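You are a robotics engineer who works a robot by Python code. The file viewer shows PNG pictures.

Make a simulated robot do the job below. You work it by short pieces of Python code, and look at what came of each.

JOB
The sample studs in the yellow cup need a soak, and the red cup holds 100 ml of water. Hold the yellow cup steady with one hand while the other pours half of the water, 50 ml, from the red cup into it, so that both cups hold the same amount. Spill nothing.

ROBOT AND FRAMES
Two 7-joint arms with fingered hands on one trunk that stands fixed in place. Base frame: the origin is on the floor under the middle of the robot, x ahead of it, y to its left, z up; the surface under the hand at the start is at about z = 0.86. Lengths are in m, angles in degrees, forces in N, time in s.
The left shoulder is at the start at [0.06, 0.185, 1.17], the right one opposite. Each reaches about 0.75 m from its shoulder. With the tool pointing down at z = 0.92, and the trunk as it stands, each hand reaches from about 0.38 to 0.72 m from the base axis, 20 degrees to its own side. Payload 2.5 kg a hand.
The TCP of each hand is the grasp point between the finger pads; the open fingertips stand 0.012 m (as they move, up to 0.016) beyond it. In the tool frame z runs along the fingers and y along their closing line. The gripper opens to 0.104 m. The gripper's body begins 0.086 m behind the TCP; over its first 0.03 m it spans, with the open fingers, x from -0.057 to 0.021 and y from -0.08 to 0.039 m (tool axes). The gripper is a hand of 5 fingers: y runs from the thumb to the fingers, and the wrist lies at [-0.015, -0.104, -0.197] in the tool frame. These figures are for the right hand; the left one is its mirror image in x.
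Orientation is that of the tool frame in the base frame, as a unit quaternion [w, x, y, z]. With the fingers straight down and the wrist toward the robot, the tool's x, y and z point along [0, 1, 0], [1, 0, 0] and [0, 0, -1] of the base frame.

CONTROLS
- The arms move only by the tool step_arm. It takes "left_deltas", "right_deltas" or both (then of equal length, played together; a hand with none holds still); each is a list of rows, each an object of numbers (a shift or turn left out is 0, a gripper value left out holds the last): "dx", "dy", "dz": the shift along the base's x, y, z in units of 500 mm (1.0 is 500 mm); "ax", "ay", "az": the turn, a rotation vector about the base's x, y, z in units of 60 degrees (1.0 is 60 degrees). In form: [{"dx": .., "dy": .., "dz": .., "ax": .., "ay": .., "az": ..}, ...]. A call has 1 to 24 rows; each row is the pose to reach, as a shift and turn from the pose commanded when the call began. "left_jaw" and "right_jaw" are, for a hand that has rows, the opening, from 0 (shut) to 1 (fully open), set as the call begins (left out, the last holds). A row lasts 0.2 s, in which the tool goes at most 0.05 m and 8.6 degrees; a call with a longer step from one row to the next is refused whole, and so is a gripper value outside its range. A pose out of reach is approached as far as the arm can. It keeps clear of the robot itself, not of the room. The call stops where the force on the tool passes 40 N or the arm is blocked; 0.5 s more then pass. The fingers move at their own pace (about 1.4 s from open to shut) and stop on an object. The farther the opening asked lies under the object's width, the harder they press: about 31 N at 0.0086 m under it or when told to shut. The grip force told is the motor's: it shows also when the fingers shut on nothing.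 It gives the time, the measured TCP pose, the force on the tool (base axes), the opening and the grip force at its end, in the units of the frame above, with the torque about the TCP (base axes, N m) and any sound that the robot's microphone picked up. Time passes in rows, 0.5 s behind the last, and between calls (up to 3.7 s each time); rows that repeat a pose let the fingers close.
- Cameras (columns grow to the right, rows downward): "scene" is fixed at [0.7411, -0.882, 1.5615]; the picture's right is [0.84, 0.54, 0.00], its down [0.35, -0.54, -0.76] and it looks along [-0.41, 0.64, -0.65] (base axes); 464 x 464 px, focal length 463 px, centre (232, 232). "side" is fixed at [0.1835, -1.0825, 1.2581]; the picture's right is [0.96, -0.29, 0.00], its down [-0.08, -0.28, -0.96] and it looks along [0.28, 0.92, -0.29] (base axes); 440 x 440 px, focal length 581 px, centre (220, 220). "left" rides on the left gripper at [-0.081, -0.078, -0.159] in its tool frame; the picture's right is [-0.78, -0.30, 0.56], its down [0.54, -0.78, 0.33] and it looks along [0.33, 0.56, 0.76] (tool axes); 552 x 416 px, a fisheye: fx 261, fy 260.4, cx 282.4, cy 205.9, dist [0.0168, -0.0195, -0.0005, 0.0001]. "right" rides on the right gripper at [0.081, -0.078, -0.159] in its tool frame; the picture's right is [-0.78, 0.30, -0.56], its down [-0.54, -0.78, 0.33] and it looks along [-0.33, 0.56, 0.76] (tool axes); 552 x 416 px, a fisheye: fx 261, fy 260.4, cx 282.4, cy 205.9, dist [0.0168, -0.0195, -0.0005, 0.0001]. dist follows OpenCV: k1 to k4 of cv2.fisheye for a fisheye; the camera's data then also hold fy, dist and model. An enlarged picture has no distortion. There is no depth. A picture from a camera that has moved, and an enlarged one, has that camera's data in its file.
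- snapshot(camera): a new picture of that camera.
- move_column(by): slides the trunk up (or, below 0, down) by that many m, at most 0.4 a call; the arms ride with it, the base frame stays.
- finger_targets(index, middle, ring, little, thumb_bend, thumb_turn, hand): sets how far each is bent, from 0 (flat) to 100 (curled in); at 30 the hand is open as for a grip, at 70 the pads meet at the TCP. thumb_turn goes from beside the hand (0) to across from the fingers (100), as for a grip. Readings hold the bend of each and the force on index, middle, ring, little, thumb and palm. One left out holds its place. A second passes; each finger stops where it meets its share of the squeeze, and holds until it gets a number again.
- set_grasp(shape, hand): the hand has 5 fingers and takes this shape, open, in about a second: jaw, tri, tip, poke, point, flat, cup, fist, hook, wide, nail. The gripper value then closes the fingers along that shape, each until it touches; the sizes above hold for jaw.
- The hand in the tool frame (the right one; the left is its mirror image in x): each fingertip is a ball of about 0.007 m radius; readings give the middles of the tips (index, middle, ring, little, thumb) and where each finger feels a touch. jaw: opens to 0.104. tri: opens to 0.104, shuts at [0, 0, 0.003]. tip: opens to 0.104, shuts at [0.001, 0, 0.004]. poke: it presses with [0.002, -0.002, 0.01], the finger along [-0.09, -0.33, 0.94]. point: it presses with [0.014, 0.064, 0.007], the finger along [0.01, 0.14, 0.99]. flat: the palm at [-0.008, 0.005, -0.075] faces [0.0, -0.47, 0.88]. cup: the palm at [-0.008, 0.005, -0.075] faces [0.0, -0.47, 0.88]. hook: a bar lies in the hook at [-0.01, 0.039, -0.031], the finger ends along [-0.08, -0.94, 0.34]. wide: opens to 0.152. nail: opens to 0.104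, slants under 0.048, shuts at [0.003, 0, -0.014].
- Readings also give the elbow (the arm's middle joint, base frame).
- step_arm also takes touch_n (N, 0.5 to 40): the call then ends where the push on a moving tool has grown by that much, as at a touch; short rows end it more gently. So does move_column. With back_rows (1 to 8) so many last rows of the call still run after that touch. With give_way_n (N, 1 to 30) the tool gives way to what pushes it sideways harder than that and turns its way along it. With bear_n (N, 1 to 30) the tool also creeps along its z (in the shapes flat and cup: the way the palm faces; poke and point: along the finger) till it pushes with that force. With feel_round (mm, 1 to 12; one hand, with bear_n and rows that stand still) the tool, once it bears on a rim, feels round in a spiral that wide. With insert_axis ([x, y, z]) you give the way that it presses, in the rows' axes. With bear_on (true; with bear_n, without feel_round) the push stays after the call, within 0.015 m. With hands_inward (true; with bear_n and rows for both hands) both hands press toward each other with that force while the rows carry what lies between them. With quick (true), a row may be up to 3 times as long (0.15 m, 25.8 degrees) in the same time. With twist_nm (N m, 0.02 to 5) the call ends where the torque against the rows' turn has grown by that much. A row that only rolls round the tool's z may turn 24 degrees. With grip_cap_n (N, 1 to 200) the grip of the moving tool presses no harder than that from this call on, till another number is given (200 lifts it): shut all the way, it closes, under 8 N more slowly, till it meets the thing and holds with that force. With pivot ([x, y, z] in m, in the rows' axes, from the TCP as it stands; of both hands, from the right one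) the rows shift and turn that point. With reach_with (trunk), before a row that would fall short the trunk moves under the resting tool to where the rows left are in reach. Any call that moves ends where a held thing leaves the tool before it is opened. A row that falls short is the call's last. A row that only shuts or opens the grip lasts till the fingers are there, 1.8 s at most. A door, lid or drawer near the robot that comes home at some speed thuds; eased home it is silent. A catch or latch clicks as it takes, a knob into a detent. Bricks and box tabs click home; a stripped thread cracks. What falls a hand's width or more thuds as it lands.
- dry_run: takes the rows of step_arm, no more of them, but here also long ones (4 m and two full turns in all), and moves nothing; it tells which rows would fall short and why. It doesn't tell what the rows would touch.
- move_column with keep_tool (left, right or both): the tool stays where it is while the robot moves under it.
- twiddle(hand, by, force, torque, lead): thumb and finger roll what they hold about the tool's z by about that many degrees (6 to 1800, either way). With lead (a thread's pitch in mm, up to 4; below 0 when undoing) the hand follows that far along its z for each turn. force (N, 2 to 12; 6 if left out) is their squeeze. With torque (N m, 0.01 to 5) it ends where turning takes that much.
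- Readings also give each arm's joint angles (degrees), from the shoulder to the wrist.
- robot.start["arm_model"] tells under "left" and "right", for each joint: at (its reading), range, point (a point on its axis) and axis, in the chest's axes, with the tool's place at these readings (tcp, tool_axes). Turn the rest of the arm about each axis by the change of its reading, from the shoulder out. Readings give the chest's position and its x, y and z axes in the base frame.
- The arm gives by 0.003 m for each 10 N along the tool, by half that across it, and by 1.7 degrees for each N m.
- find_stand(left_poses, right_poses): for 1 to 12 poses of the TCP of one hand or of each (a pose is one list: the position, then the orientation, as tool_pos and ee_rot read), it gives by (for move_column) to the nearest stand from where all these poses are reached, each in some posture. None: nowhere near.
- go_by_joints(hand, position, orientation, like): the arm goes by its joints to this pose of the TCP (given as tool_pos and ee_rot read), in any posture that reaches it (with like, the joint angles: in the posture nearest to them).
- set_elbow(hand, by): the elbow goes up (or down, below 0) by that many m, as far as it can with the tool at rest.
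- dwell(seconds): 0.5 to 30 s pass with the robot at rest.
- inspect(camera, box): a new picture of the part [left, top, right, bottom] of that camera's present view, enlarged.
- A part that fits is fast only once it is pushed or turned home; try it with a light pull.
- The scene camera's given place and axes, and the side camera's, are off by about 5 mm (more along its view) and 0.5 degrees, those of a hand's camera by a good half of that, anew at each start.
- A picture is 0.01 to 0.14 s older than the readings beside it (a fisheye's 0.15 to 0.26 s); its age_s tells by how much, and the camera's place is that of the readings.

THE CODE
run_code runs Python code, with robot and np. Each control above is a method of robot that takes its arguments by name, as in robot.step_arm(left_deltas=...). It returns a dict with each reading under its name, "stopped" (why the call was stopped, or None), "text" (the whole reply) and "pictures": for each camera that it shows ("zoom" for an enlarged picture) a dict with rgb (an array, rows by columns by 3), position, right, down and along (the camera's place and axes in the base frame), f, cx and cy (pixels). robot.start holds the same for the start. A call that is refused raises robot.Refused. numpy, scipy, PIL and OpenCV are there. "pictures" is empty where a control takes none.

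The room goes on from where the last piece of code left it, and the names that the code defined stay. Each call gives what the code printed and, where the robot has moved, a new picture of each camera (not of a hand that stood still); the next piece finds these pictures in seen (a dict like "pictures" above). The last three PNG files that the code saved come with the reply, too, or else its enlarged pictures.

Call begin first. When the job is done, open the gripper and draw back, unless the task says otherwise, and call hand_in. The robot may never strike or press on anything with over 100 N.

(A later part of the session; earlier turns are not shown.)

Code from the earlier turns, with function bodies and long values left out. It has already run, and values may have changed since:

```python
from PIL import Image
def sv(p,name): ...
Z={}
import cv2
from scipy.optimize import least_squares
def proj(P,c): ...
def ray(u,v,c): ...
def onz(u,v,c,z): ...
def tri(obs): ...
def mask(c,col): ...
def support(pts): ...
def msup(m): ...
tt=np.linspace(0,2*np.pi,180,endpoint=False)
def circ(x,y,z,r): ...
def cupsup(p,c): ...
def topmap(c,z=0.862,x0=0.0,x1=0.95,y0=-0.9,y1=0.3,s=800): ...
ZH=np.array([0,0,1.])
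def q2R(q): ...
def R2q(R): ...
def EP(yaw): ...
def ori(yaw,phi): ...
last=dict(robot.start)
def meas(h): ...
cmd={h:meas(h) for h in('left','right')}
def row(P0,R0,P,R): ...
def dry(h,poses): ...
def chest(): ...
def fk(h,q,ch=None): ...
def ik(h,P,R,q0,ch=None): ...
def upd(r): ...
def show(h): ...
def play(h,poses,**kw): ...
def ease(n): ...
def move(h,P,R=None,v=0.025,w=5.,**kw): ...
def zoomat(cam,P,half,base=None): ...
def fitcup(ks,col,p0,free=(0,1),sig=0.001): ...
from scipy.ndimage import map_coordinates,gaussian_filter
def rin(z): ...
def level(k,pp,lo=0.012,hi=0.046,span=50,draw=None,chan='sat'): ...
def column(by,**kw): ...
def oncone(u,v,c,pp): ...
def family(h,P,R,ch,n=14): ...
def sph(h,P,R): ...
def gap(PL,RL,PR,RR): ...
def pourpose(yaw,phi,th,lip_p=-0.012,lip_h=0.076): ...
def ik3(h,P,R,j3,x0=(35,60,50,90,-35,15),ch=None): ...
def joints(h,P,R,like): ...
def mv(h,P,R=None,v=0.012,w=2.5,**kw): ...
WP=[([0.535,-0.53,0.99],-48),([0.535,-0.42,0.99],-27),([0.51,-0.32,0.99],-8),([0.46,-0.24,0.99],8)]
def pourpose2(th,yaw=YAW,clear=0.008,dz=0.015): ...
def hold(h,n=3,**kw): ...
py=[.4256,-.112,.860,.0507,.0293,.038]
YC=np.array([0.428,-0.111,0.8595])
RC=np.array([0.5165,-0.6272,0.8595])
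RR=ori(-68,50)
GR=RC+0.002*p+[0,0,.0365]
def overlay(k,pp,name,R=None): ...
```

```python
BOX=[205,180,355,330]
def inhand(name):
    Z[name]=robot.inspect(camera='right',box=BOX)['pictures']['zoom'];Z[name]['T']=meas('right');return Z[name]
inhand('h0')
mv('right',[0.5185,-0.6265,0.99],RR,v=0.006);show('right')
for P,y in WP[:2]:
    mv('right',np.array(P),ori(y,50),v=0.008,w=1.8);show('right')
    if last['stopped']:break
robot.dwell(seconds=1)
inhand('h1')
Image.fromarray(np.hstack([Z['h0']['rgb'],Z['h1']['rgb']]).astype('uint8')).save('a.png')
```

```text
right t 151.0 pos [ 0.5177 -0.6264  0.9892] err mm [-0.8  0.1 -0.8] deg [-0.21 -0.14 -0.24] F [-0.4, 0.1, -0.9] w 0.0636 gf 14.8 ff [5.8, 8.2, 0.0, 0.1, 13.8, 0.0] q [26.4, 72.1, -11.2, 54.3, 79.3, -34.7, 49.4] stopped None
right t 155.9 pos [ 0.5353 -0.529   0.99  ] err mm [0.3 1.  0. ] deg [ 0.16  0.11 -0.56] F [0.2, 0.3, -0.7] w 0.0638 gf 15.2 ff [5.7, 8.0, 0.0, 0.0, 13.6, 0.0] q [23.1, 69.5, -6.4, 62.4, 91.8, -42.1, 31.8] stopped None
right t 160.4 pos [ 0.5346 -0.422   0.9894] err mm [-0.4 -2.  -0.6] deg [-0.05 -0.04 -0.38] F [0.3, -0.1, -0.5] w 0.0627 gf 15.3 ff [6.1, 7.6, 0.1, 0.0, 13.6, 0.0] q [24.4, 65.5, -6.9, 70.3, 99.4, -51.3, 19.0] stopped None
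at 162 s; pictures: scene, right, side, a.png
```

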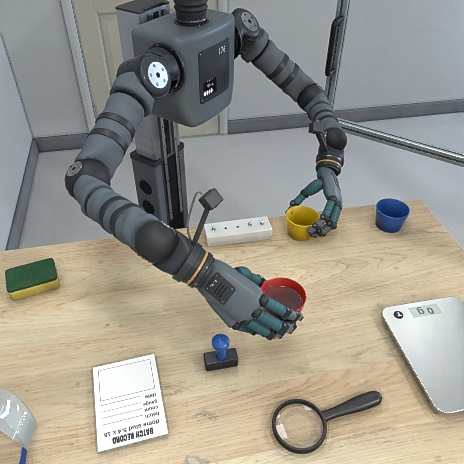

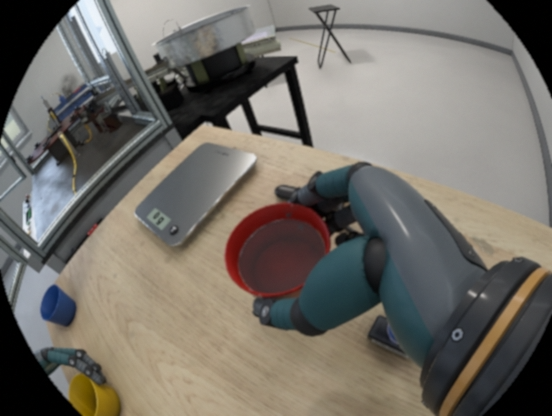

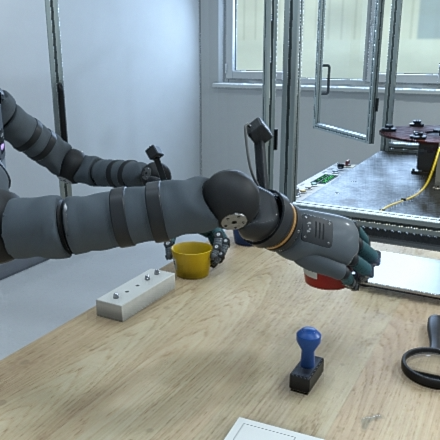

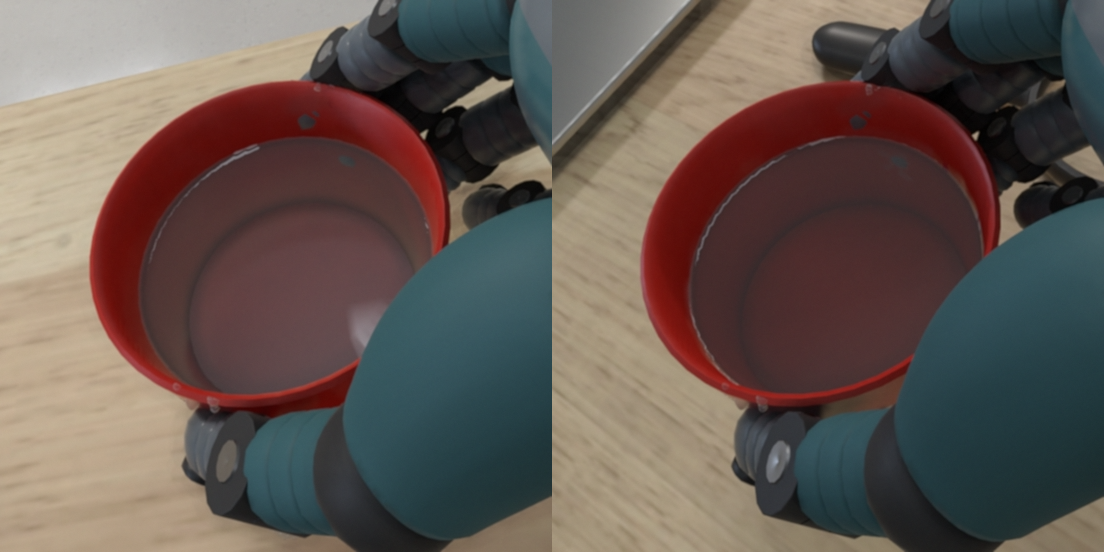

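```python
for P,y in WP[2:]:
    mv('right',np.array(P),ori(y,50),v=0.008,w=1.8);show('right')
    if last['stopped']:break
def weigh(n=4,s=30):
    F=[]
    for i in range(n):
        r=upd(robot.dwell(seconds=s));F.append([r.get('right_mean force'),r.get('left_mean force')])
    F=np.array(F,float);print('right',F[:,0].tolist(),'mean',np.round(F[:,0].mean(0),3),'\nleft',F[:,1].tolist());return F
W0=weigh(3,20)
inhand('h2');sv(Z['h2'],'a.png');show('right');show('left')
sv(zoomat('left',cmd['right'][0]+[0,0,-.01],60),'b.png')
Z['s11']=zoomat('scene',YC+[0,-0.06,.07],75);sv(Z['s11'],'c.png')
```

```text
right t 166.5 pos [ 0.5117 -0.3195  0.9895] err mm [ 1.7  0.5 -0.5] deg [ 0.18 -0.06 -0.35] F [0.8, -0.1, -1.1] w 0.0649 gf 14.9 ff [5.6, 7.6, 0.0, 0.0, 13.2, 0.0] q [25.4, 62.9, -9.7, 79.7, 104.7, -58.8, 13.0] stopped None
right t 170.9 pos [ 0.4604 -0.2414  0.9915] err mm [ 0.4 -1.4  1.5] deg [ 0.21  0.22 -0.57] F [-0.7, 0.6, -1.5] w 0.0647 gf 14.9 ff [5.7, 8.1, 0.0, 0.0, 13.4, 0.0] q [20.7, 62.3, -9.0, 92.3, 108.4, -63.1, 10.9] stopped None
right [[0.06, 0.02, -1.12], [0.0, 0.01, -1.09], [-0.02, 0.05, -1.15]] mean [ 0.013  0.027 -1.12 ] 
left [[0.0, -0.05, -0.07], [0.02, 0.01, 0.04], [-0.01, 0.01, -0.02]]
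right t 231.3 pos [ 0.4603 -0.2414  0.9914] err mm [ 0.3 -1.4  1.4] deg [ 0.21  0.22 -0.57] F [0.0, 1.3, -1.1] w 0.0636 gf 14.9 ff [6.4, 7.5, 0.0, 0.0, 13.7, 0.1] q [20.6, 62.3, -9.0, 92.3, 108.4, -63.1, 10.9] stopped None
left t 231.3 pos [ 0.4282 -0.114   0.8973] err mm [ 1.  -1.2 -0.2] deg [-0.2  -0.    0.01] F [0.4, 0.1, 0.1] w 0.0665 gf 6.0 ff [2.8, 1.9, 0.8, 0.0, 5.3, 0.0] q [44.6, 25.6, -62.5, 92.9, 74.4, -36.6, 37.8] stopped None
at 231 s; pictures: scene, right, side, a.png, b.png, c.png
```

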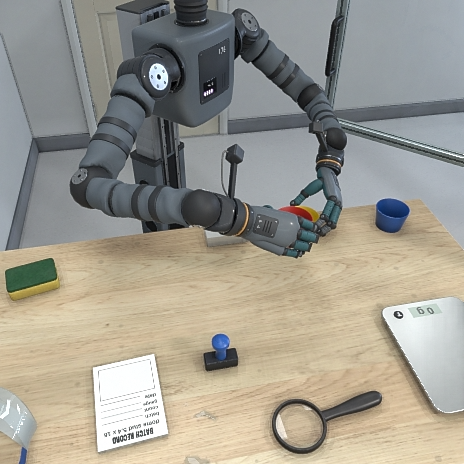

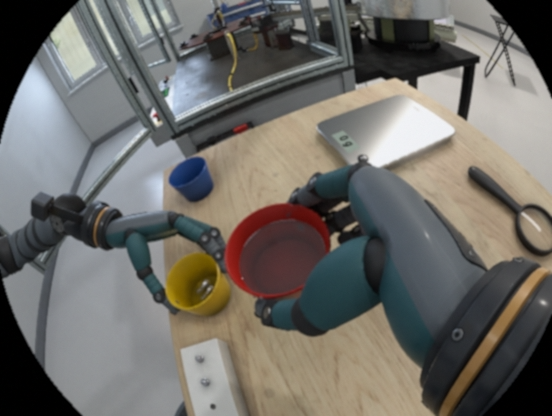

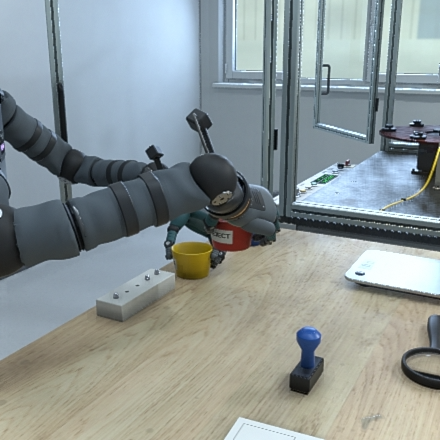

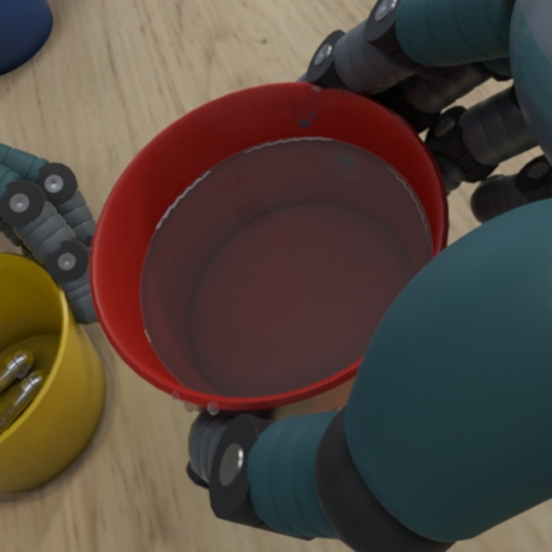

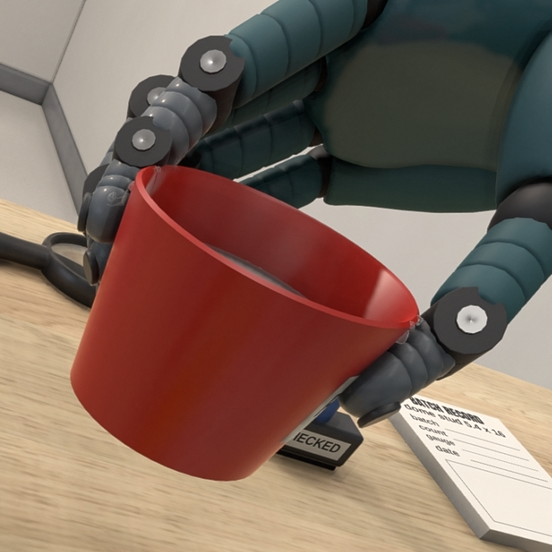

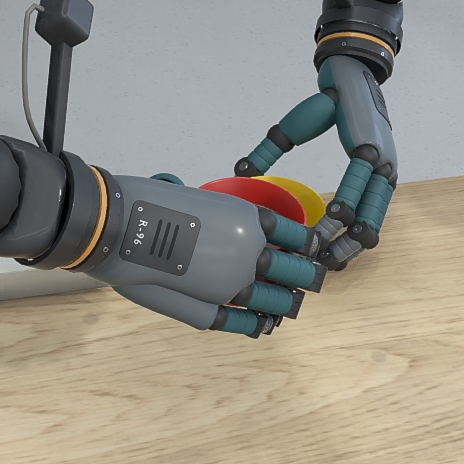

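```python
Z['l12']=zoomat('left',cmd['right'][0]+[0,0,-.01],60)
def axis_frame(c,a):
    a=a/np.linalg.norm(a);u=np.cross(a,[1,0,0.]);u/=np.linalg.norm(u);return u,np.cross(a,u),a
def ring(c,a,z,r,A=tt):
    u,v,a=axis_frame(c,a);return c+z*a+r*(np.cos(A)[:,None]*u+np.sin(A)[:,None]*v)
def chans(c):
    im=np.asarray(c['rgb']).astype(float)
    return dict(red=gaussian_filter((im[...,0]-np.maximum(im[...,1],im[...,2]))/(im[...,0]+8),0.8),lum=gaussian_filter(im.mean(2),1.2))
def edges(c,uv,ch,sign,rng_=10,minq=0.015):
    ctr=uv.mean(0);t=np.roll(uv,-1,0)-np.roll(uv,1,0);n=np.c_[t[:,1],-t[:,0]];n/=np.linalg.norm(n,axis=1)[:,None]
    n*=np.sign(((uv-ctr)*n).sum(1))[:,None];s=np.arange(-rng_,rng_+.01,.25)
    pts=uv[:,None]+s[None,:,None]*n[:,None]-.5
    pr=map_coordinates(ch,[pts[...,1],pts[...,0]],order=1,mode='nearest');g=sign*np.gradient(pr,0.25,axis=1)
    i=g.argmax(1);q=g.max(1);return uv+s[i][:,None]*n,(q>minq)&(i>1)&(i<len(s)-2),pr
def planerad(pts,c,ctr,a):
    D=np.array([ray(u,v,c) for u,v in pts]);t=((ctr-c['position'])@a)/(D@a);return np.linalg.norm(c['position']+t[:,None]*D-ctr,axis=1)
def thumb_free(pts):
    x,y=pts[:,0],pts[:,1]
    return ~((x>335)&(y>225+ (455-x)*0.95))
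Pm,Rm=Z['h2']['T'];c=Z['h2'];ch=chans(c)
rimc=Pm+[0,0,0.0145];ax=ZH.copy()
for it,rg_ in enumerate((25,10,5)):
    E,ok,_=edges(c,proj(ring(rimc,ax,0,.038),c),ch['red'],-1,rg_,0.04);ok&=thumb_free(E)&~((E[:,1]>365)&(E[:,0]>255))
    r=least_squares(lambda x:(planerad(E[ok],c,x,ax)-.038)*1000,rimc,loss='soft_l1',f_scale=.2,x_scale=.001);rimc=r.x
print('rim centre - TCP (upright assumed)',np.round(rimc-Pm,4),np.std(r.fun),ok.sum())
# left camera silhouette, 5 dof
m=mask(Z['l12'],'r');Ssup=msup(m)
def sup5(x,cam,rb=.0293,h=.0507):
    a=np.array([x[3],x[4],1.]);a/=np.linalg.norm(a);return support(proj(np.r_[ring(x[:3],a,0,.038),ring(x[:3],a,-h,rb)],cam))
r=least_squares(lambda x:sup5(x,Z['l12'],x[5],x[6])-Ssup,[*rimc,0,0,.0293,.0507],loss='soft_l1',x_scale=[.001]*3+[.01]*2+[.001]*2)
print('left cam: rim-TCP',np.round(r.x[:3]-Pm,4),'tilt deg',np.degrees(r.x[3:5]).round(2),'rb,h',r.x[5:].round(4),np.std(r.fun))
# water boundary and floor
wl=0.016
for rg_ in(14,6):
    rw=0.0337
    Ew,okw,_=edges(c,proj(ring(rimc,ax,-wl,rin(.0507-wl)),c),ch['red'],1,rg_,0.02);okw&=thumb_free(Ew)&(Ew[:,1]<375)
    r=least_squares(lambda x:(planerad(Ew[okw],c,rimc-x[0]*ax,ax)-x[1])*1000,[wl,rw],loss='soft_l1',f_scale=.2,x_scale=.001);wl,rw=r.x
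print('water depth below rim, radius',r.x,np.std(r.fun),okw.sum())
im=np.asarray(c['rgb']).astype('uint8').copy()
for u,v in np.r_[E[ok],Ew[okw]]: cv2.circle(im,(int(u),int(v)),1,(0,255,255),-1)
for u,v in proj(ring(rimc,ax,-.0487,.0277),c)[::3]: cv2.circle(im,(int(u),int(v)),1,(255,255,0),-1)
Image.fromarray(im).save('a.png')
```

```text
rim centre - TCP (upright assumed) [-0.0009 -0.0033  0.0132] 0.2684503010693263 139
left cam: rim-TCP [0.0006 0.0018 0.0125] tilt deg [-0.6   0.06] rb,h [0.0295 0.0504] 0.572603162461898
water depth below rim, radius [0.01563773 0.03320059] 0.2087800419481195 113
at 231 s; pictures: a.png
```

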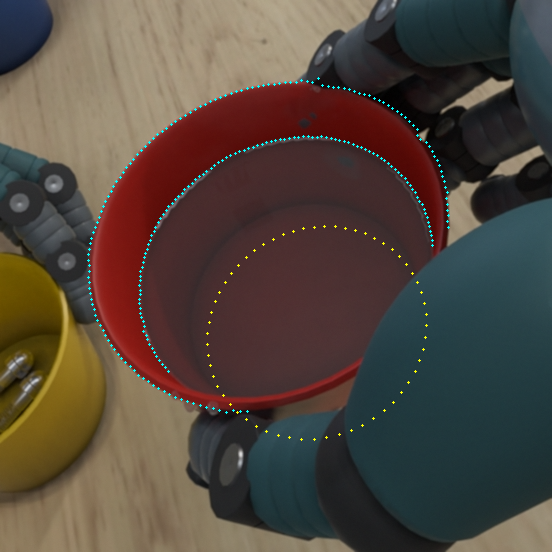

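```python
from scipy.optimize import brentq
H=.0506;FL=.0015;R0_=.02806;R1_=.0365;SL=(R1_-R0_)/(H-FL)
def vol_level(z): 
    r=R0_+SL*(z-FL);return np.pi/3*(r**3-R0_**3)/SL*1e6
def cap(th,head=0.):
    zs=np.linspace(FL,H,2001);r=R0_+SL*(zs-FL);t=np.radians(th)
    x0=(R1_*np.sin(t)-(H-zs)*np.cos(t)-head)/np.sin(t)   # wet where x > x0
    u=np.clip(x0/r,-1,1);A=r*r*(np.arccos(u)-u*np.sqrt(1-u*u));return float(A.mean()*(H-FL)*1e6)
print(vol_level(.0347),brentq(lambda z:vol_level(z)-50,.005,.04))
for th in(20,22,24,26,28,30,35,40,42,44,45,46,47,48,50,52): print(th,round(cap(th),1),round(cap(th,.001),1),round(cap(th,.002),1))
Z['r12']=zoomat('right',YC+[0,0,.03],50);sv(Z['r12'],'a.png')
Z['d12']=zoomat('side',YC+[0,0,.03],45)
print(fitcup(['r12'],'y',py),fitcup(['r12'],'y',py,(0,1,2)))
overlay('r12',[.429,-.112,.8595,.0506,.0293,.038],'a.png')
Z['l13']=zoomat('left',YC+[0,0,.03],80);overlay('l13',[.429,-.112,.8595,.0506,.0293,.038],'b.png')
```

```text
99.9572595619543 0.019626376946026494
20 110.9 114.8 118.7
22 105.8 109.8 113.7
24 100.7 104.7 108.6
26 95.6 99.6 103.5
28 90.4 94.4 98.3
30 85.1 89.1 93.1
35 71.5 75.5 79.6
40 57.3 61.3 65.4
42 51.9 55.7 59.7
44 46.8 50.5 54.3
45 44.3 48.0 51.7
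46 42.0 45.6 49.3
47 39.7 43.2 46.8
48 37.6 41.0 44.5
50 33.4 36.7 40.0
52 29.6 32.7 35.9
(array([ 0.4261, -0.1176,  0.86  ,  0.0507,  0.0293,  0.038 ]), 1.45) (array([ 0.4262, -0.1168,  0.8589,  0.0507,  0.0293,  0.038 ]), 1.48)
at 231 s; pictures: a.png, b.png
```

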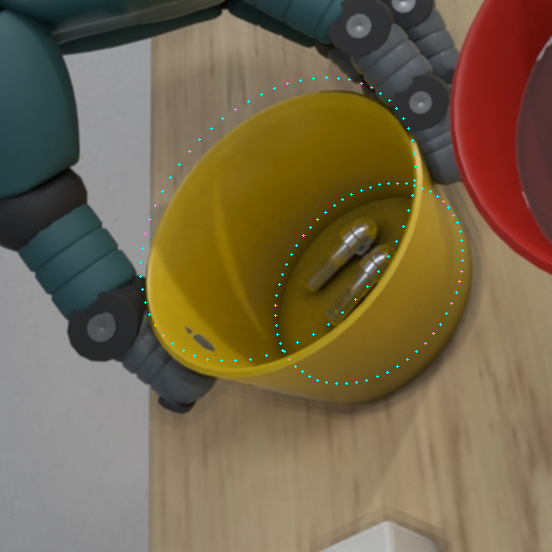

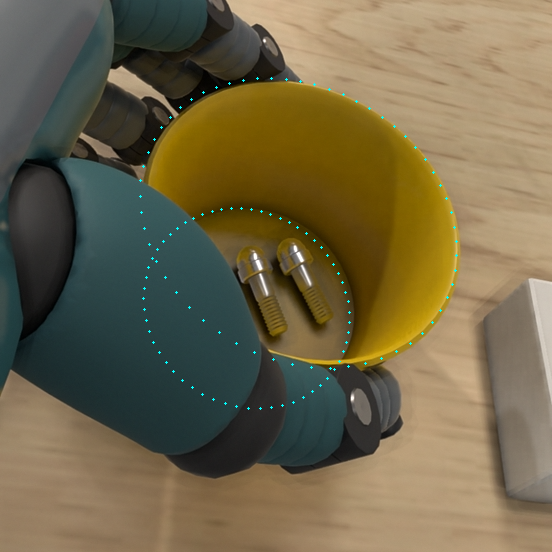

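```python
YC=np.array([0.428,-0.114,0.8595])
OFF=ori(8,50).T@np.array([0.0005,-0.001,0.013])
def pp3(th,up=0.):
    e,p=EP(8);t=np.radians(th);a=np.sin(t)*p+np.cos(t)*ZH;r=np.cos(t)*p-np.sin(t)*ZH
    cp=np.interp(th,[0,22,45,55],[-0.024,-0.025,-0.032,-0.035])
    corner=YC+cp*p+(0.0506+0.008+up)*ZH
    rim=corner-0.0294*r+H*a;R=ori(8,50-th)
    return rim-R@OFF,R
TH=0.
def tilt(th1,rate=3.,up=0.,smooth=True):
    global TH
    n=int(np.ceil(abs(th1-TH)/rate/0.2*(1.3 if smooth else 1)));n=max(n,3);assert n<=24,n
    s=(0.5*ease(n)+0.5*np.arange(1,n+1)/n) if smooth else np.arange(1,n+1)/n
    r=play('right',[pp3(t,up) for t in TH+(th1-TH)*s]);TH=th1;show('right');return r
MEAS=(cmd['right'][0].copy(),cmd['right'][1].copy())
mv('right',*pp3(0,0.025),v=0.006);show('right')
mv('right',*pp3(0,0.004),v=0.004);show('right')
tilt(18,rate=5.5,up=0.002)
robot.dwell(seconds=1)
def look(tag):
    Z['L'+tag]=zoomat('left',YC+[0,0,.07],100);Z['D'+tag]=zoomat('side',YC+[0,0,.065],50);inhand('R'+tag)
    sv(Z['L'+tag],'a.png');sv(Z['D'+tag],'b.png');sv(Z['R'+tag],'c.png')
look('18');show('left')
```

```text
right t 236.1 pos [ 0.435  -0.1664  0.9801] err mm [ 0.1 -0.5 -0.6] deg [ 0.21  0.22 -0.57] F [-0.1, -0.4, -1.9] w 0.0631 gf 15.2 ff [6.2, 7.9, 0.0, 0.0, 14.0, 0.1] q [15.7, 62.9, -13.3, 109.6, 98.8, -51.1, 25.7] stopped None
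right t 238.5 pos [ 0.4352 -0.1663  0.9591] err mm [ 0.3 -0.4 -0.6] deg [ 0.21  0.22 -0.57] F [0.5, 0.5, -0.9] w 0.0631 gf 15.0 ff [6.2, 7.9, 0.0, 0.0, 14.0, 0.0] q [13.2, 61.5, -13.8, 108.2, 98.3, -49.5, 22.5] stopped None
right t 243.3 pos [ 0.4327 -0.1536  0.9645] err mm [-0.5  0.2 -0.1] deg [ 0.09 -0.31 -0.42] F [-0.3, 0.2, -1.0] w 0.0631 gf 15.3 ff [6.2, 7.9, 0.1, 0.0, 13.9, 0.0] q [26.0, 62.5, -23.2, 119.3, 74.4, -58.6, 40.9] stopped None
left t 243.3 pos [ 0.4282 -0.114   0.8973] err mm [ 1.  -1.2 -0.2] deg [-0.2  -0.    0.01] F [1.3, -0.7, -0.7] w 0.0665 gf 5.9 ff [2.8, 1.9, 0.7, 0.0, 5.3, 0.0] q [44.6, 25.6, -62.6, 92.8, 74.4, -36.6, 37.7] stopped None
at 245 s; pictures: scene, right, side, a.png, b.png, c.png
```

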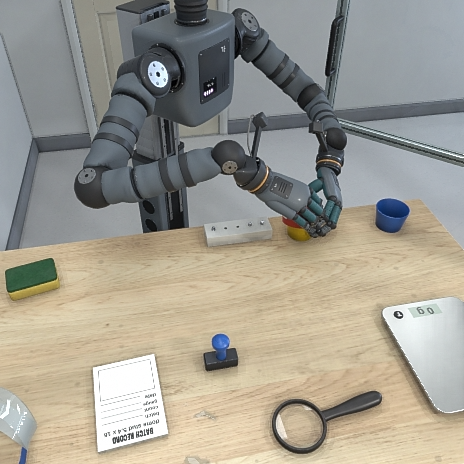

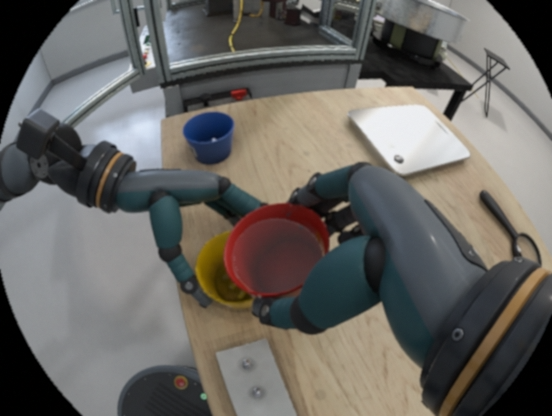

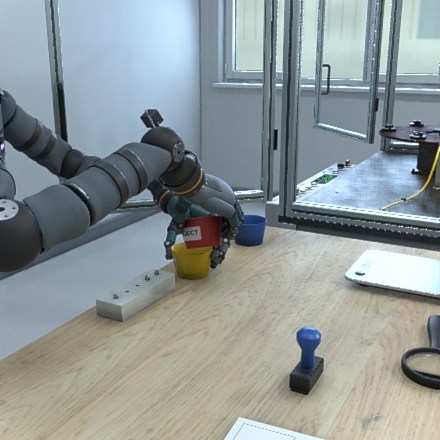

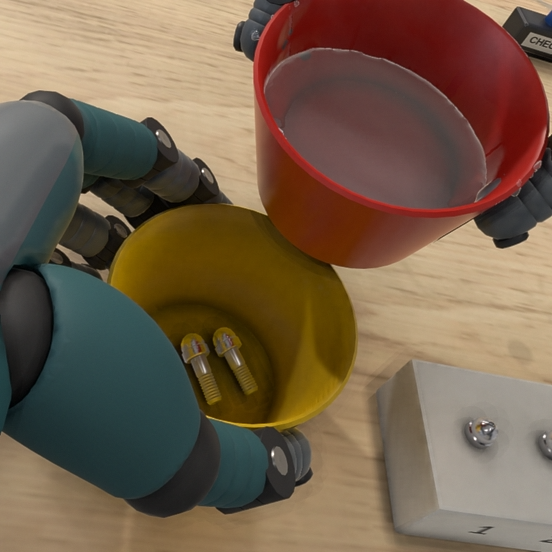

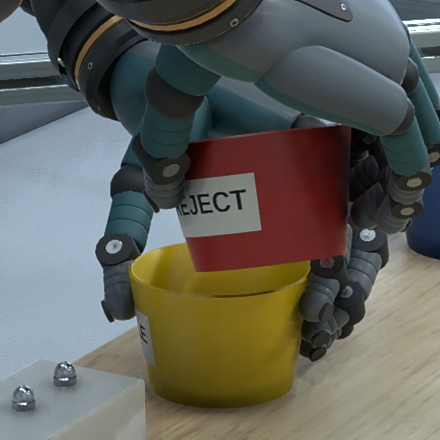

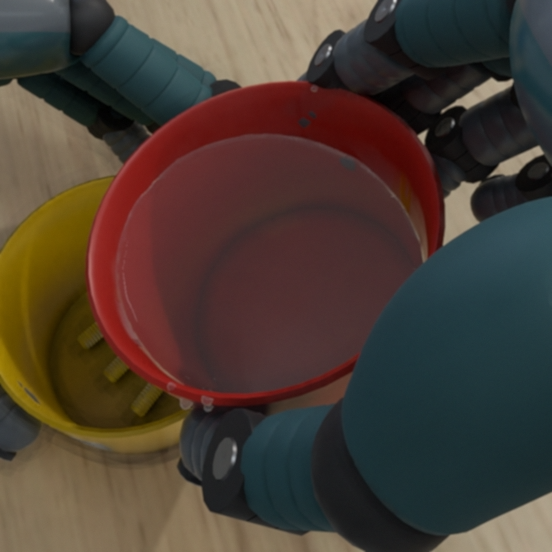

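```python
AXT=ori(8,50).T@ZH
def redpose(T=None):
    P,R=T if T is not None else meas('right');return P+R@OFF,R@AXT
def ov2(k):
    c=Z[k];im=np.asarray(c['rgb']).astype('uint8').copy();rc,a=redpose()
    rim=ring(rc,a,0,.038);lip=rim[rim[:,2].argmin()];b=ring(rc,a,-H,.0294);cor=b[b[:,2].argmin()]
    for C,col in((rim,(0,255,255)),(b,(0,255,255)),(circ(*(YC+[0,0,H]),.038),(255,0,255))):
        for u,v in proj(C,c)[::3]: cv2.circle(im,(int(u),int(v)),1,col,-1)
    for z in np.arange(YC[2],lip[2],.003):
        u,v=proj([lip[0],lip[1],z],c)[0];cv2.circle(im,(int(u),int(v)),1,(0,0,255),-1)
    print('lip',np.round(lip-YC,4),'corner',np.round(cor-YC,4),'tilt',np.degrees(np.arccos(a[2])).round(2))
    return cv2.resize(im,(552,552))
Image.fromarray(np.hstack([ov2('L18'),ov2('R18')])).save('a.png')
```

```text
lip [-0.0007 -0.0008  0.106 ] corner [ 0.0028 -0.0243  0.0605] tilt 17.96
lip [-0.0007 -0.0008  0.106 ] corner [ 0.0028 -0.0243  0.0605] tilt 17.96
at 245 s; pictures: a.png
```

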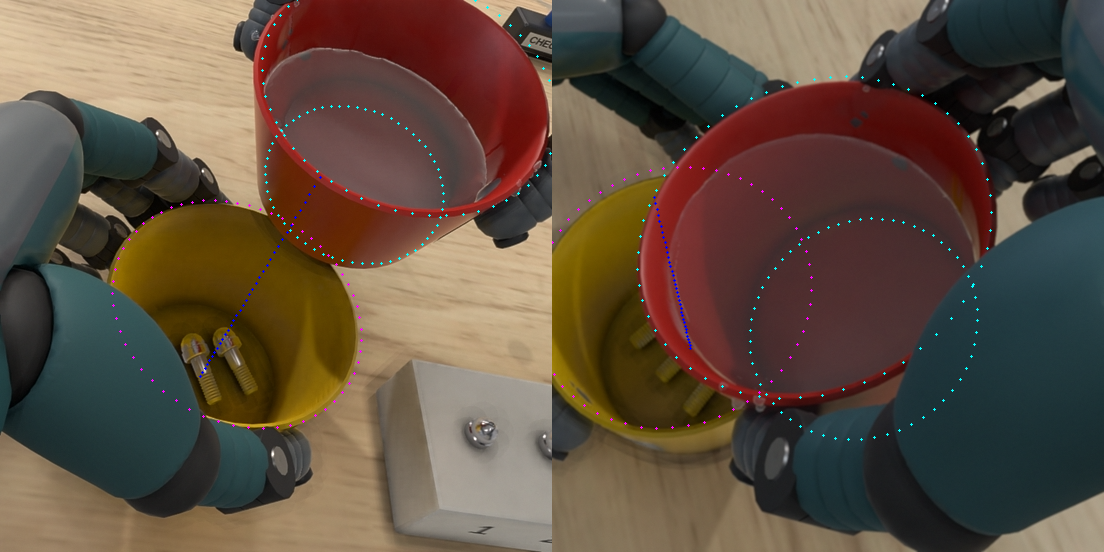

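```python
tilt(23,rate=3)
tilt(30,rate=2.5)
Z['La']=robot.inspect(camera='left',box=[200,110,400,310])['pictures']['zoom']
robot.dwell(seconds=3)
look('30');show('left')
Image.fromarray(np.hstack([Z['La']['rgb'],Z['L30']['rgb']]).astype('uint8')).save('a.png')
```

```text
right t 247.5 pos [ 0.433  -0.1513  0.9627] err mm [ 0.2 -0.9 -1.1] deg [ 0.14 -0.23 -0.39] F [0.3, -0.2, -1.1] w 0.0656 gf 14.7 ff [6.2, 7.9, 0.1, 0.0, 13.8, 0.1] q [30.1, 60.7, -26.3, 121.5, 68.3, -63.8, 44.3] stopped None
right t 252.1 pos [ 0.4316 -0.1473  0.9631] err mm [-0.7 -0.4 -1.7] deg [ 0.37 -0.57 -0.45] F [0.5, -0.2, -1.4] w 0.0648 gf 14.9 ff [6.3, 7.9, 0.1, 0.1, 14.1, 0.0] q [35.4, 58.0, -30.2, 124.3, 61.3, -71.4, 47.4] stopped None
left t 252.1 pos [ 0.4282 -0.114   0.8972] err mm [ 1.  -1.2 -0.3] deg [-0.2  -0.    0.01] F [0.4, 0.1, -0.5] w 0.0658 gf 5.5 ff [2.8, 2.1, 0.6, 0.1, 5.4, 0.1] q [44.6, 25.5, -62.6, 92.8, 74.4, -36.6, 37.7] stopped None
at 259 s; pictures: scene, right, side, b.png, c.png, a.png
```

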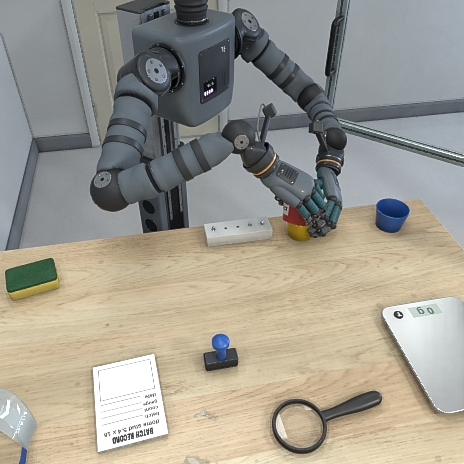

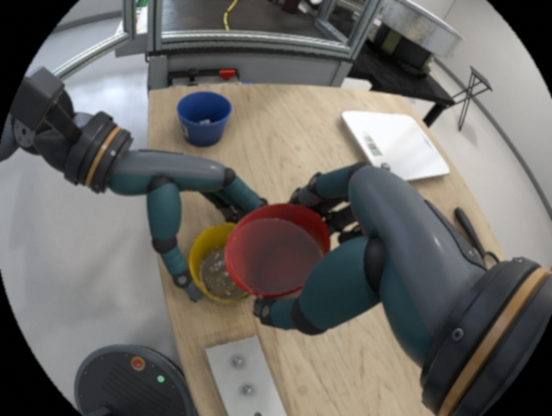

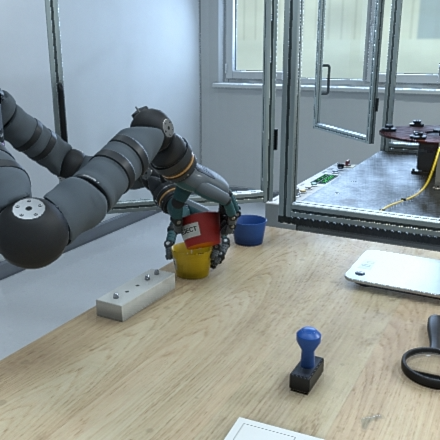

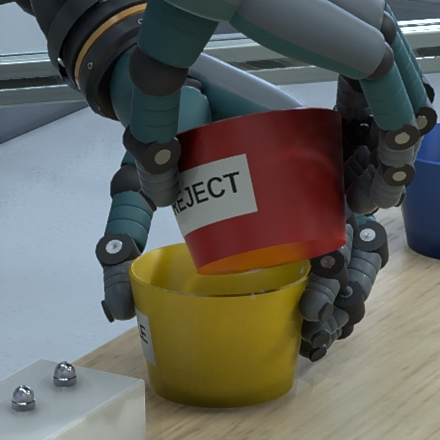

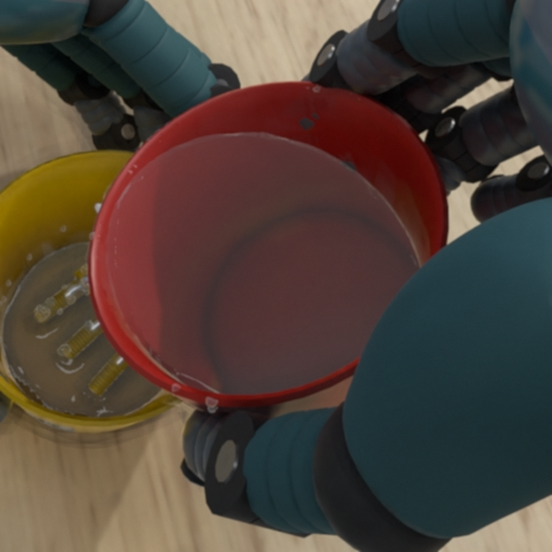

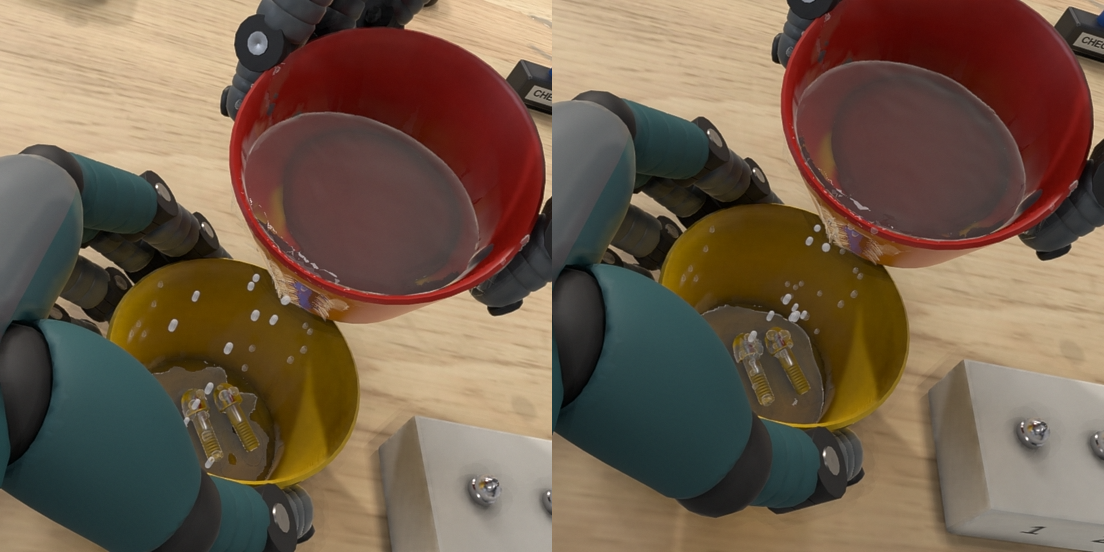

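```python
def pp3(th,up=0.):
    e,p=EP(8);t=np.radians(th);a=np.sin(t)*p+np.cos(t)*ZH;r=np.cos(t)*p-np.sin(t)*ZH
    cp=np.interp(th,[0,22,30,45,55],[-0.018,-0.019,-0.021,-0.027,-0.031])
    corner=YC+cp*p+(0.0506+0.008+up)*ZH
    rim=corner-0.0294*r+H*a;R=ori(8,50-th)
    return rim-R@OFF,R
mv('right',*pp3(30),v=0.0012);show('right')
robot.dwell(seconds=3)
Z['Lb']=zoomat('left',YC+[0,-0.015,.04],60);sv(Z['Lb'],'a.png')
sv(zoomat('side',YC+[0,0,.035],36),'b.png')
sv(zoomat('right',YC+[0,-.01,.02],60),'c.png')
```

```text
right t 265.9 pos [ 0.431  -0.141   0.9651] err mm [-0.4 -0.5  0.3] deg [ 0.35 -0.41 -0.42] F [0.2, 0.6, -0.8] w 0.0639 gf 15.0 ff [6.1, 7.6, 0.1, 0.0, 13.5, 0.0] q [36.2, 56.8, -30.9, 124.8, 60.2, -72.5, 48.5] stopped None
at 271 s; pictures: scene, right, side, a.png, b.png, c.png
```

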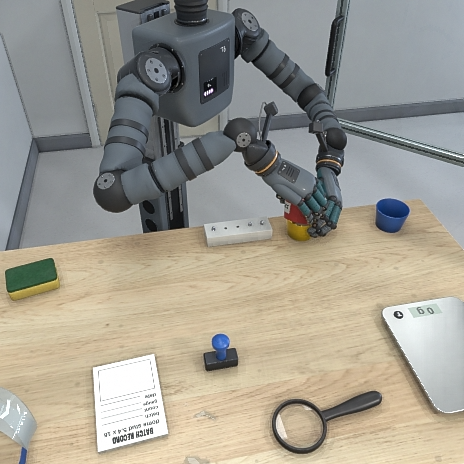

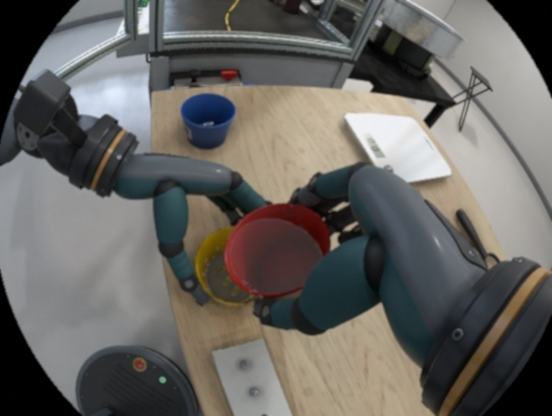

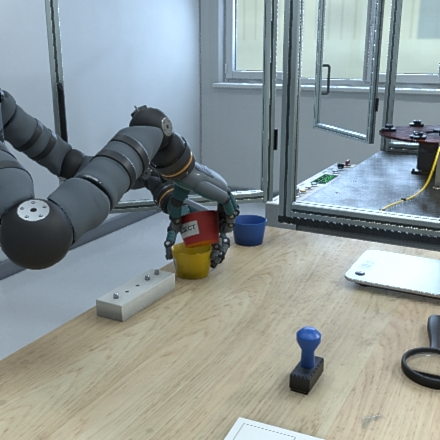

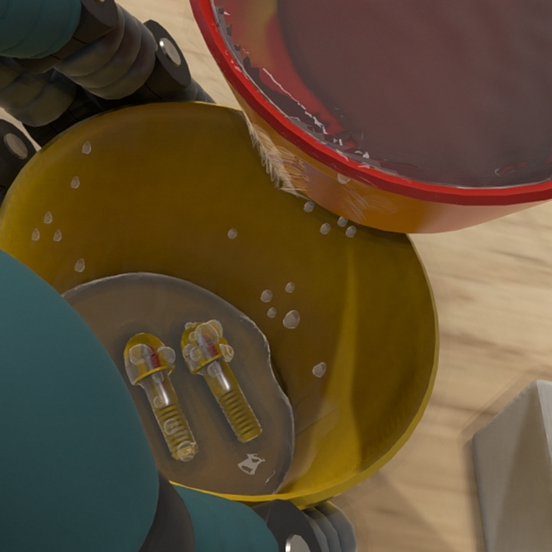

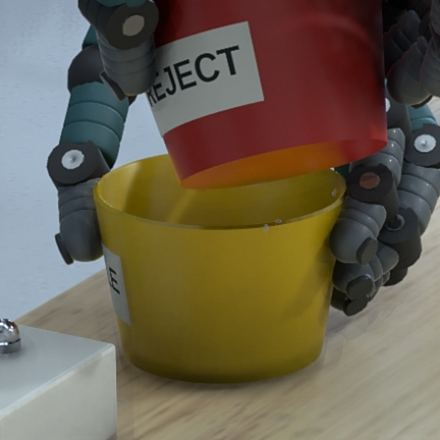

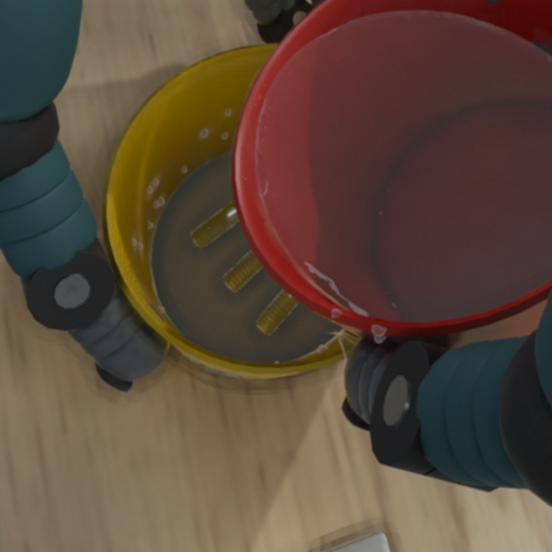

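```python
tilt(39,rate=3,up=-0.002)
Z['Lc']=robot.inspect(camera='left',box=[200,110,400,310])['pictures']['zoom']
T39=meas('right');print('tilt',np.degrees(np.arccos(redpose()[1][2])))
robot.dwell(seconds=6)
Z['Ld']=robot.inspect(camera='left',box=[200,110,400,310])['pictures']['zoom']
inhand('R39')
tilt(22,rate=6,up=-0.001);robot.dwell(seconds=2)
tilt(0,rate=6.5,up=0.002);robot.dwell(seconds=3)
inhand('m1');show('left')
Image.fromarray(np.hstack([Z['Lc']['rgb'],Z['Ld']['rgb']]).astype('uint8')).save('a.png')
Image.fromarray(np.hstack([Z['R39']['rgb'],Z['m1']['rgb']]).astype('uint8')).save('b.png')
```

```text
right t 275.2 pos [ 0.4304 -0.1386  0.9631] err mm [-0.4 -1.8 -0.1] deg [ 0.06  0.1  -0.49] F [0.4, 0.1, -0.1] w 0.0639 gf 15.3 ff [6.1, 7.5, 0.1, 0.0, 13.5, 0.0] q [42.8, 52.0, -37.0, 126.8, 52.3, -83.1, 50.6] stopped None
tilt 38.92882087453245
right t 287.8 pos [ 0.4319 -0.1448  0.9626] err mm [-0.1  0.1  0. ] deg [ 0.2   0.08 -0.22] F [-0.3, 0.7, -1.0] w 0.0649 gf 15.4 ff [6.2, 7.7, 0.0, 0.0, 13.5, 0.0] q [30.0, 59.7, -26.2, 121.2, 68.6, -63.8, 44.3] stopped None
right t 295.1 pos [ 0.4343 -0.1593  0.9562] err mm [ 0.2  0.6 -1.5] deg [ 0.23 -0.07 -0.35] F [0.2, -0.3, -0.1] w 0.0639 gf 14.5 ff [6.0, 8.0, 0.0, 0.0, 13.9, 0.1] q [13.0, 60.6, -14.3, 108.9, 96.9, -48.9, 23.2] stopped None
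left t 295.1 pos [ 0.4282 -0.114   0.8971] err mm [ 1.  -1.2 -0.4] deg [-0.2  -0.    0.01] F [-0.2, -0.5, 0.4] w 0.0655 gf 5.6 ff [2.8, 2.5, 0.5, 0.0, 5.7, 0.0] q [44.6, 25.6, -62.5, 92.8, 74.4, -36.6, 37.6] stopped None
at 298 s; pictures: scene, right, side, a.png, b.png
```

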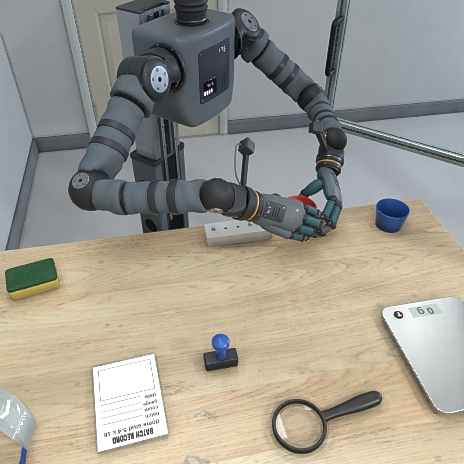

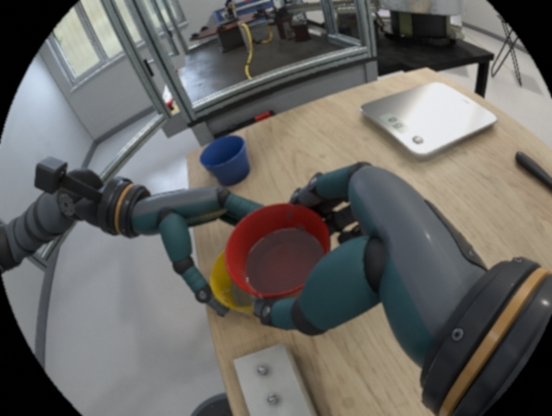

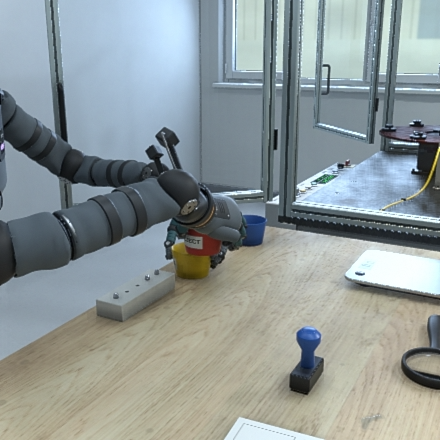

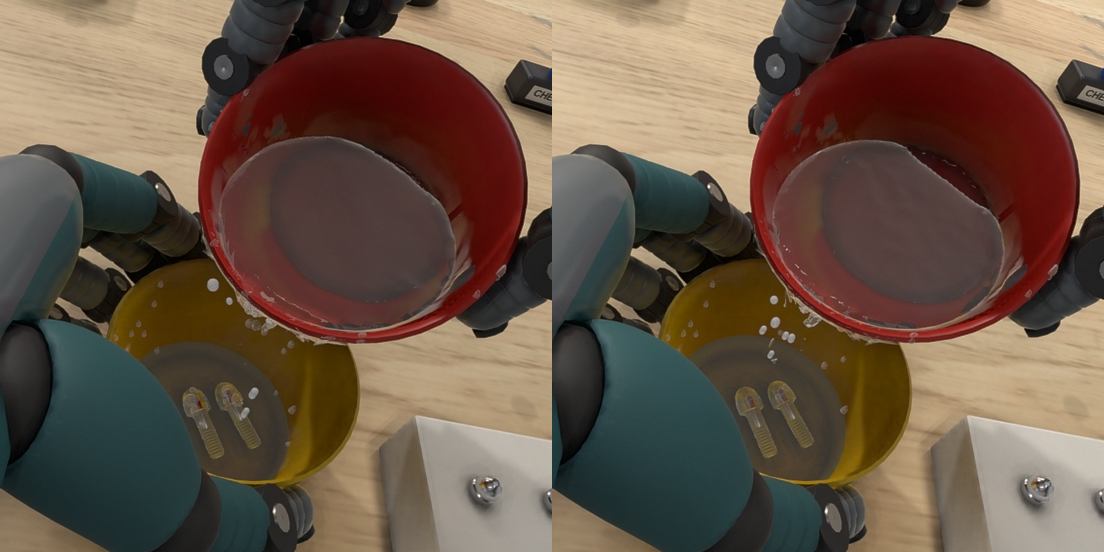

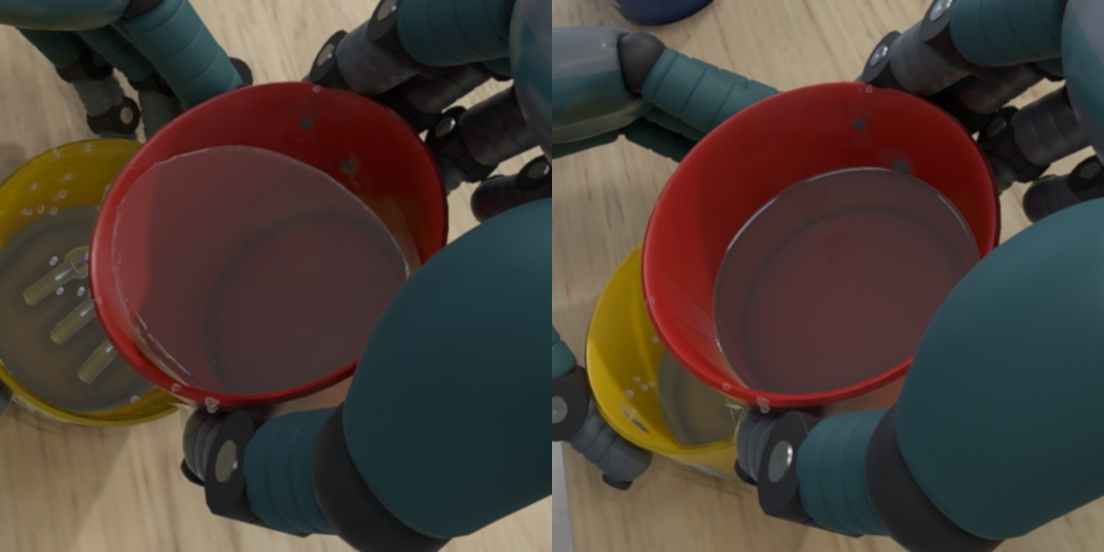

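```python
def chans(c):
    im=np.asarray(c['rgb']).astype(float)
    return dict(red=gaussian_filter((im[...,0]-im[...,1])/100,0.8))
def measure(k,wl0,draw=None):
    c=Z[k];ch=chans(c);rimc,ax=redpose(c['T'])
    for rg_ in(20,8,4):
        E,ok,_=edges(c,proj(ring(rimc,ax,0,.038),c),ch['red'],-1,rg_,0.04);ok&=thumb_free(E)&~((E[:,1]>365)&(E[:,0]>255))
        r=least_squares(lambda x:(planerad(E[ok],c,x,ax)-.038)*1000,rimc,loss='soft_l1',f_scale=.2,x_scale=.001);rimc=r.x
    s1=np.std(r.fun);wl=wl0
    for rg_ in(20,8,4):
        Ew,okw,_=edges(c,proj(ring(rimc,ax,-wl,R1_-SL*wl),c),ch['red'],1,rg_,0.02);okw&=thumb_free(Ew)&(Ew[:,1]<355)
        r=least_squares(lambda x:(planerad(Ew[okw],c,rimc-x[0]*ax,ZH)-(R1_-SL*x[0]))*1000,[wl],loss='soft_l1',f_scale=.2,x_scale=.001);wl=r.x[0]
    print(k,'rim-TCP(tool)',np.round(c['T'][1].T@(rimc-c['T'][0]),4),'s',round(s1,2),'depth',round(wl*1000,2),'level',round((H-wl)*1000,2),'vol',round(vol_level(H-wl),1),'s',round(np.std(r.fun),2),okw.sum())
    if draw:
        im=np.asarray(c['rgb']).astype('uint8').copy()
        for u,v in np.r_[E[ok],Ew[okw]]: cv2.circle(im,(int(u),int(v)),1,(0,255,255),-1)
        for u,v in proj(ring(rimc,ax,-wl,R1_-SL*wl),c)[::2]: cv2.circle(im,(int(u),int(v)),1,(255,255,0),-1)
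        Image.fromarray(im).save(draw)
for k in('h0','h1','h2'): measure(k,.016)
measure('m1',.026,'a.png')
W1=weigh(3,20)
inhand('m1b');measure('m1b',.026)
```

```text
h0 rim-TCP(tool) [ 0.0089  0.0012 -0.009 ] s 0.17 depth 16.71 level 33.89 vol 97.1 s 0.3 109
h1 rim-TCP(tool) [ 0.01   -0.0009 -0.0096] s 0.22 depth 16.24 level 34.36 vol 98.7 s 0.18 108
h2 rim-TCP(tool) [ 0.008  -0.0011 -0.0103] s 0.2 depth 16.4 level 34.2 vol 98.2 s 0.36 106
m1 rim-TCP(tool) [ 0.0092 -0.001  -0.0125] s 0.22 depth 26.82 level 23.78 vol 63.0 s 0.13 97
right [[0.0, 0.0, -0.81], [0.01, 0.04, -0.77], [0.02, -0.02, -0.86]] mean [ 0.01   0.007 -0.813] 
left [[0.01, -0.05, -0.06], [-0.03, 0.04, 0.05], [0.03, 0.04, 0.04]]
m1b rim-TCP(tool) [ 0.0091 -0.0008 -0.0108] s 0.23 depth 26.74 level 23.86 vol 63.2 s 0.14 98
at 358 s; pictures: scene, left, side, a.png
```

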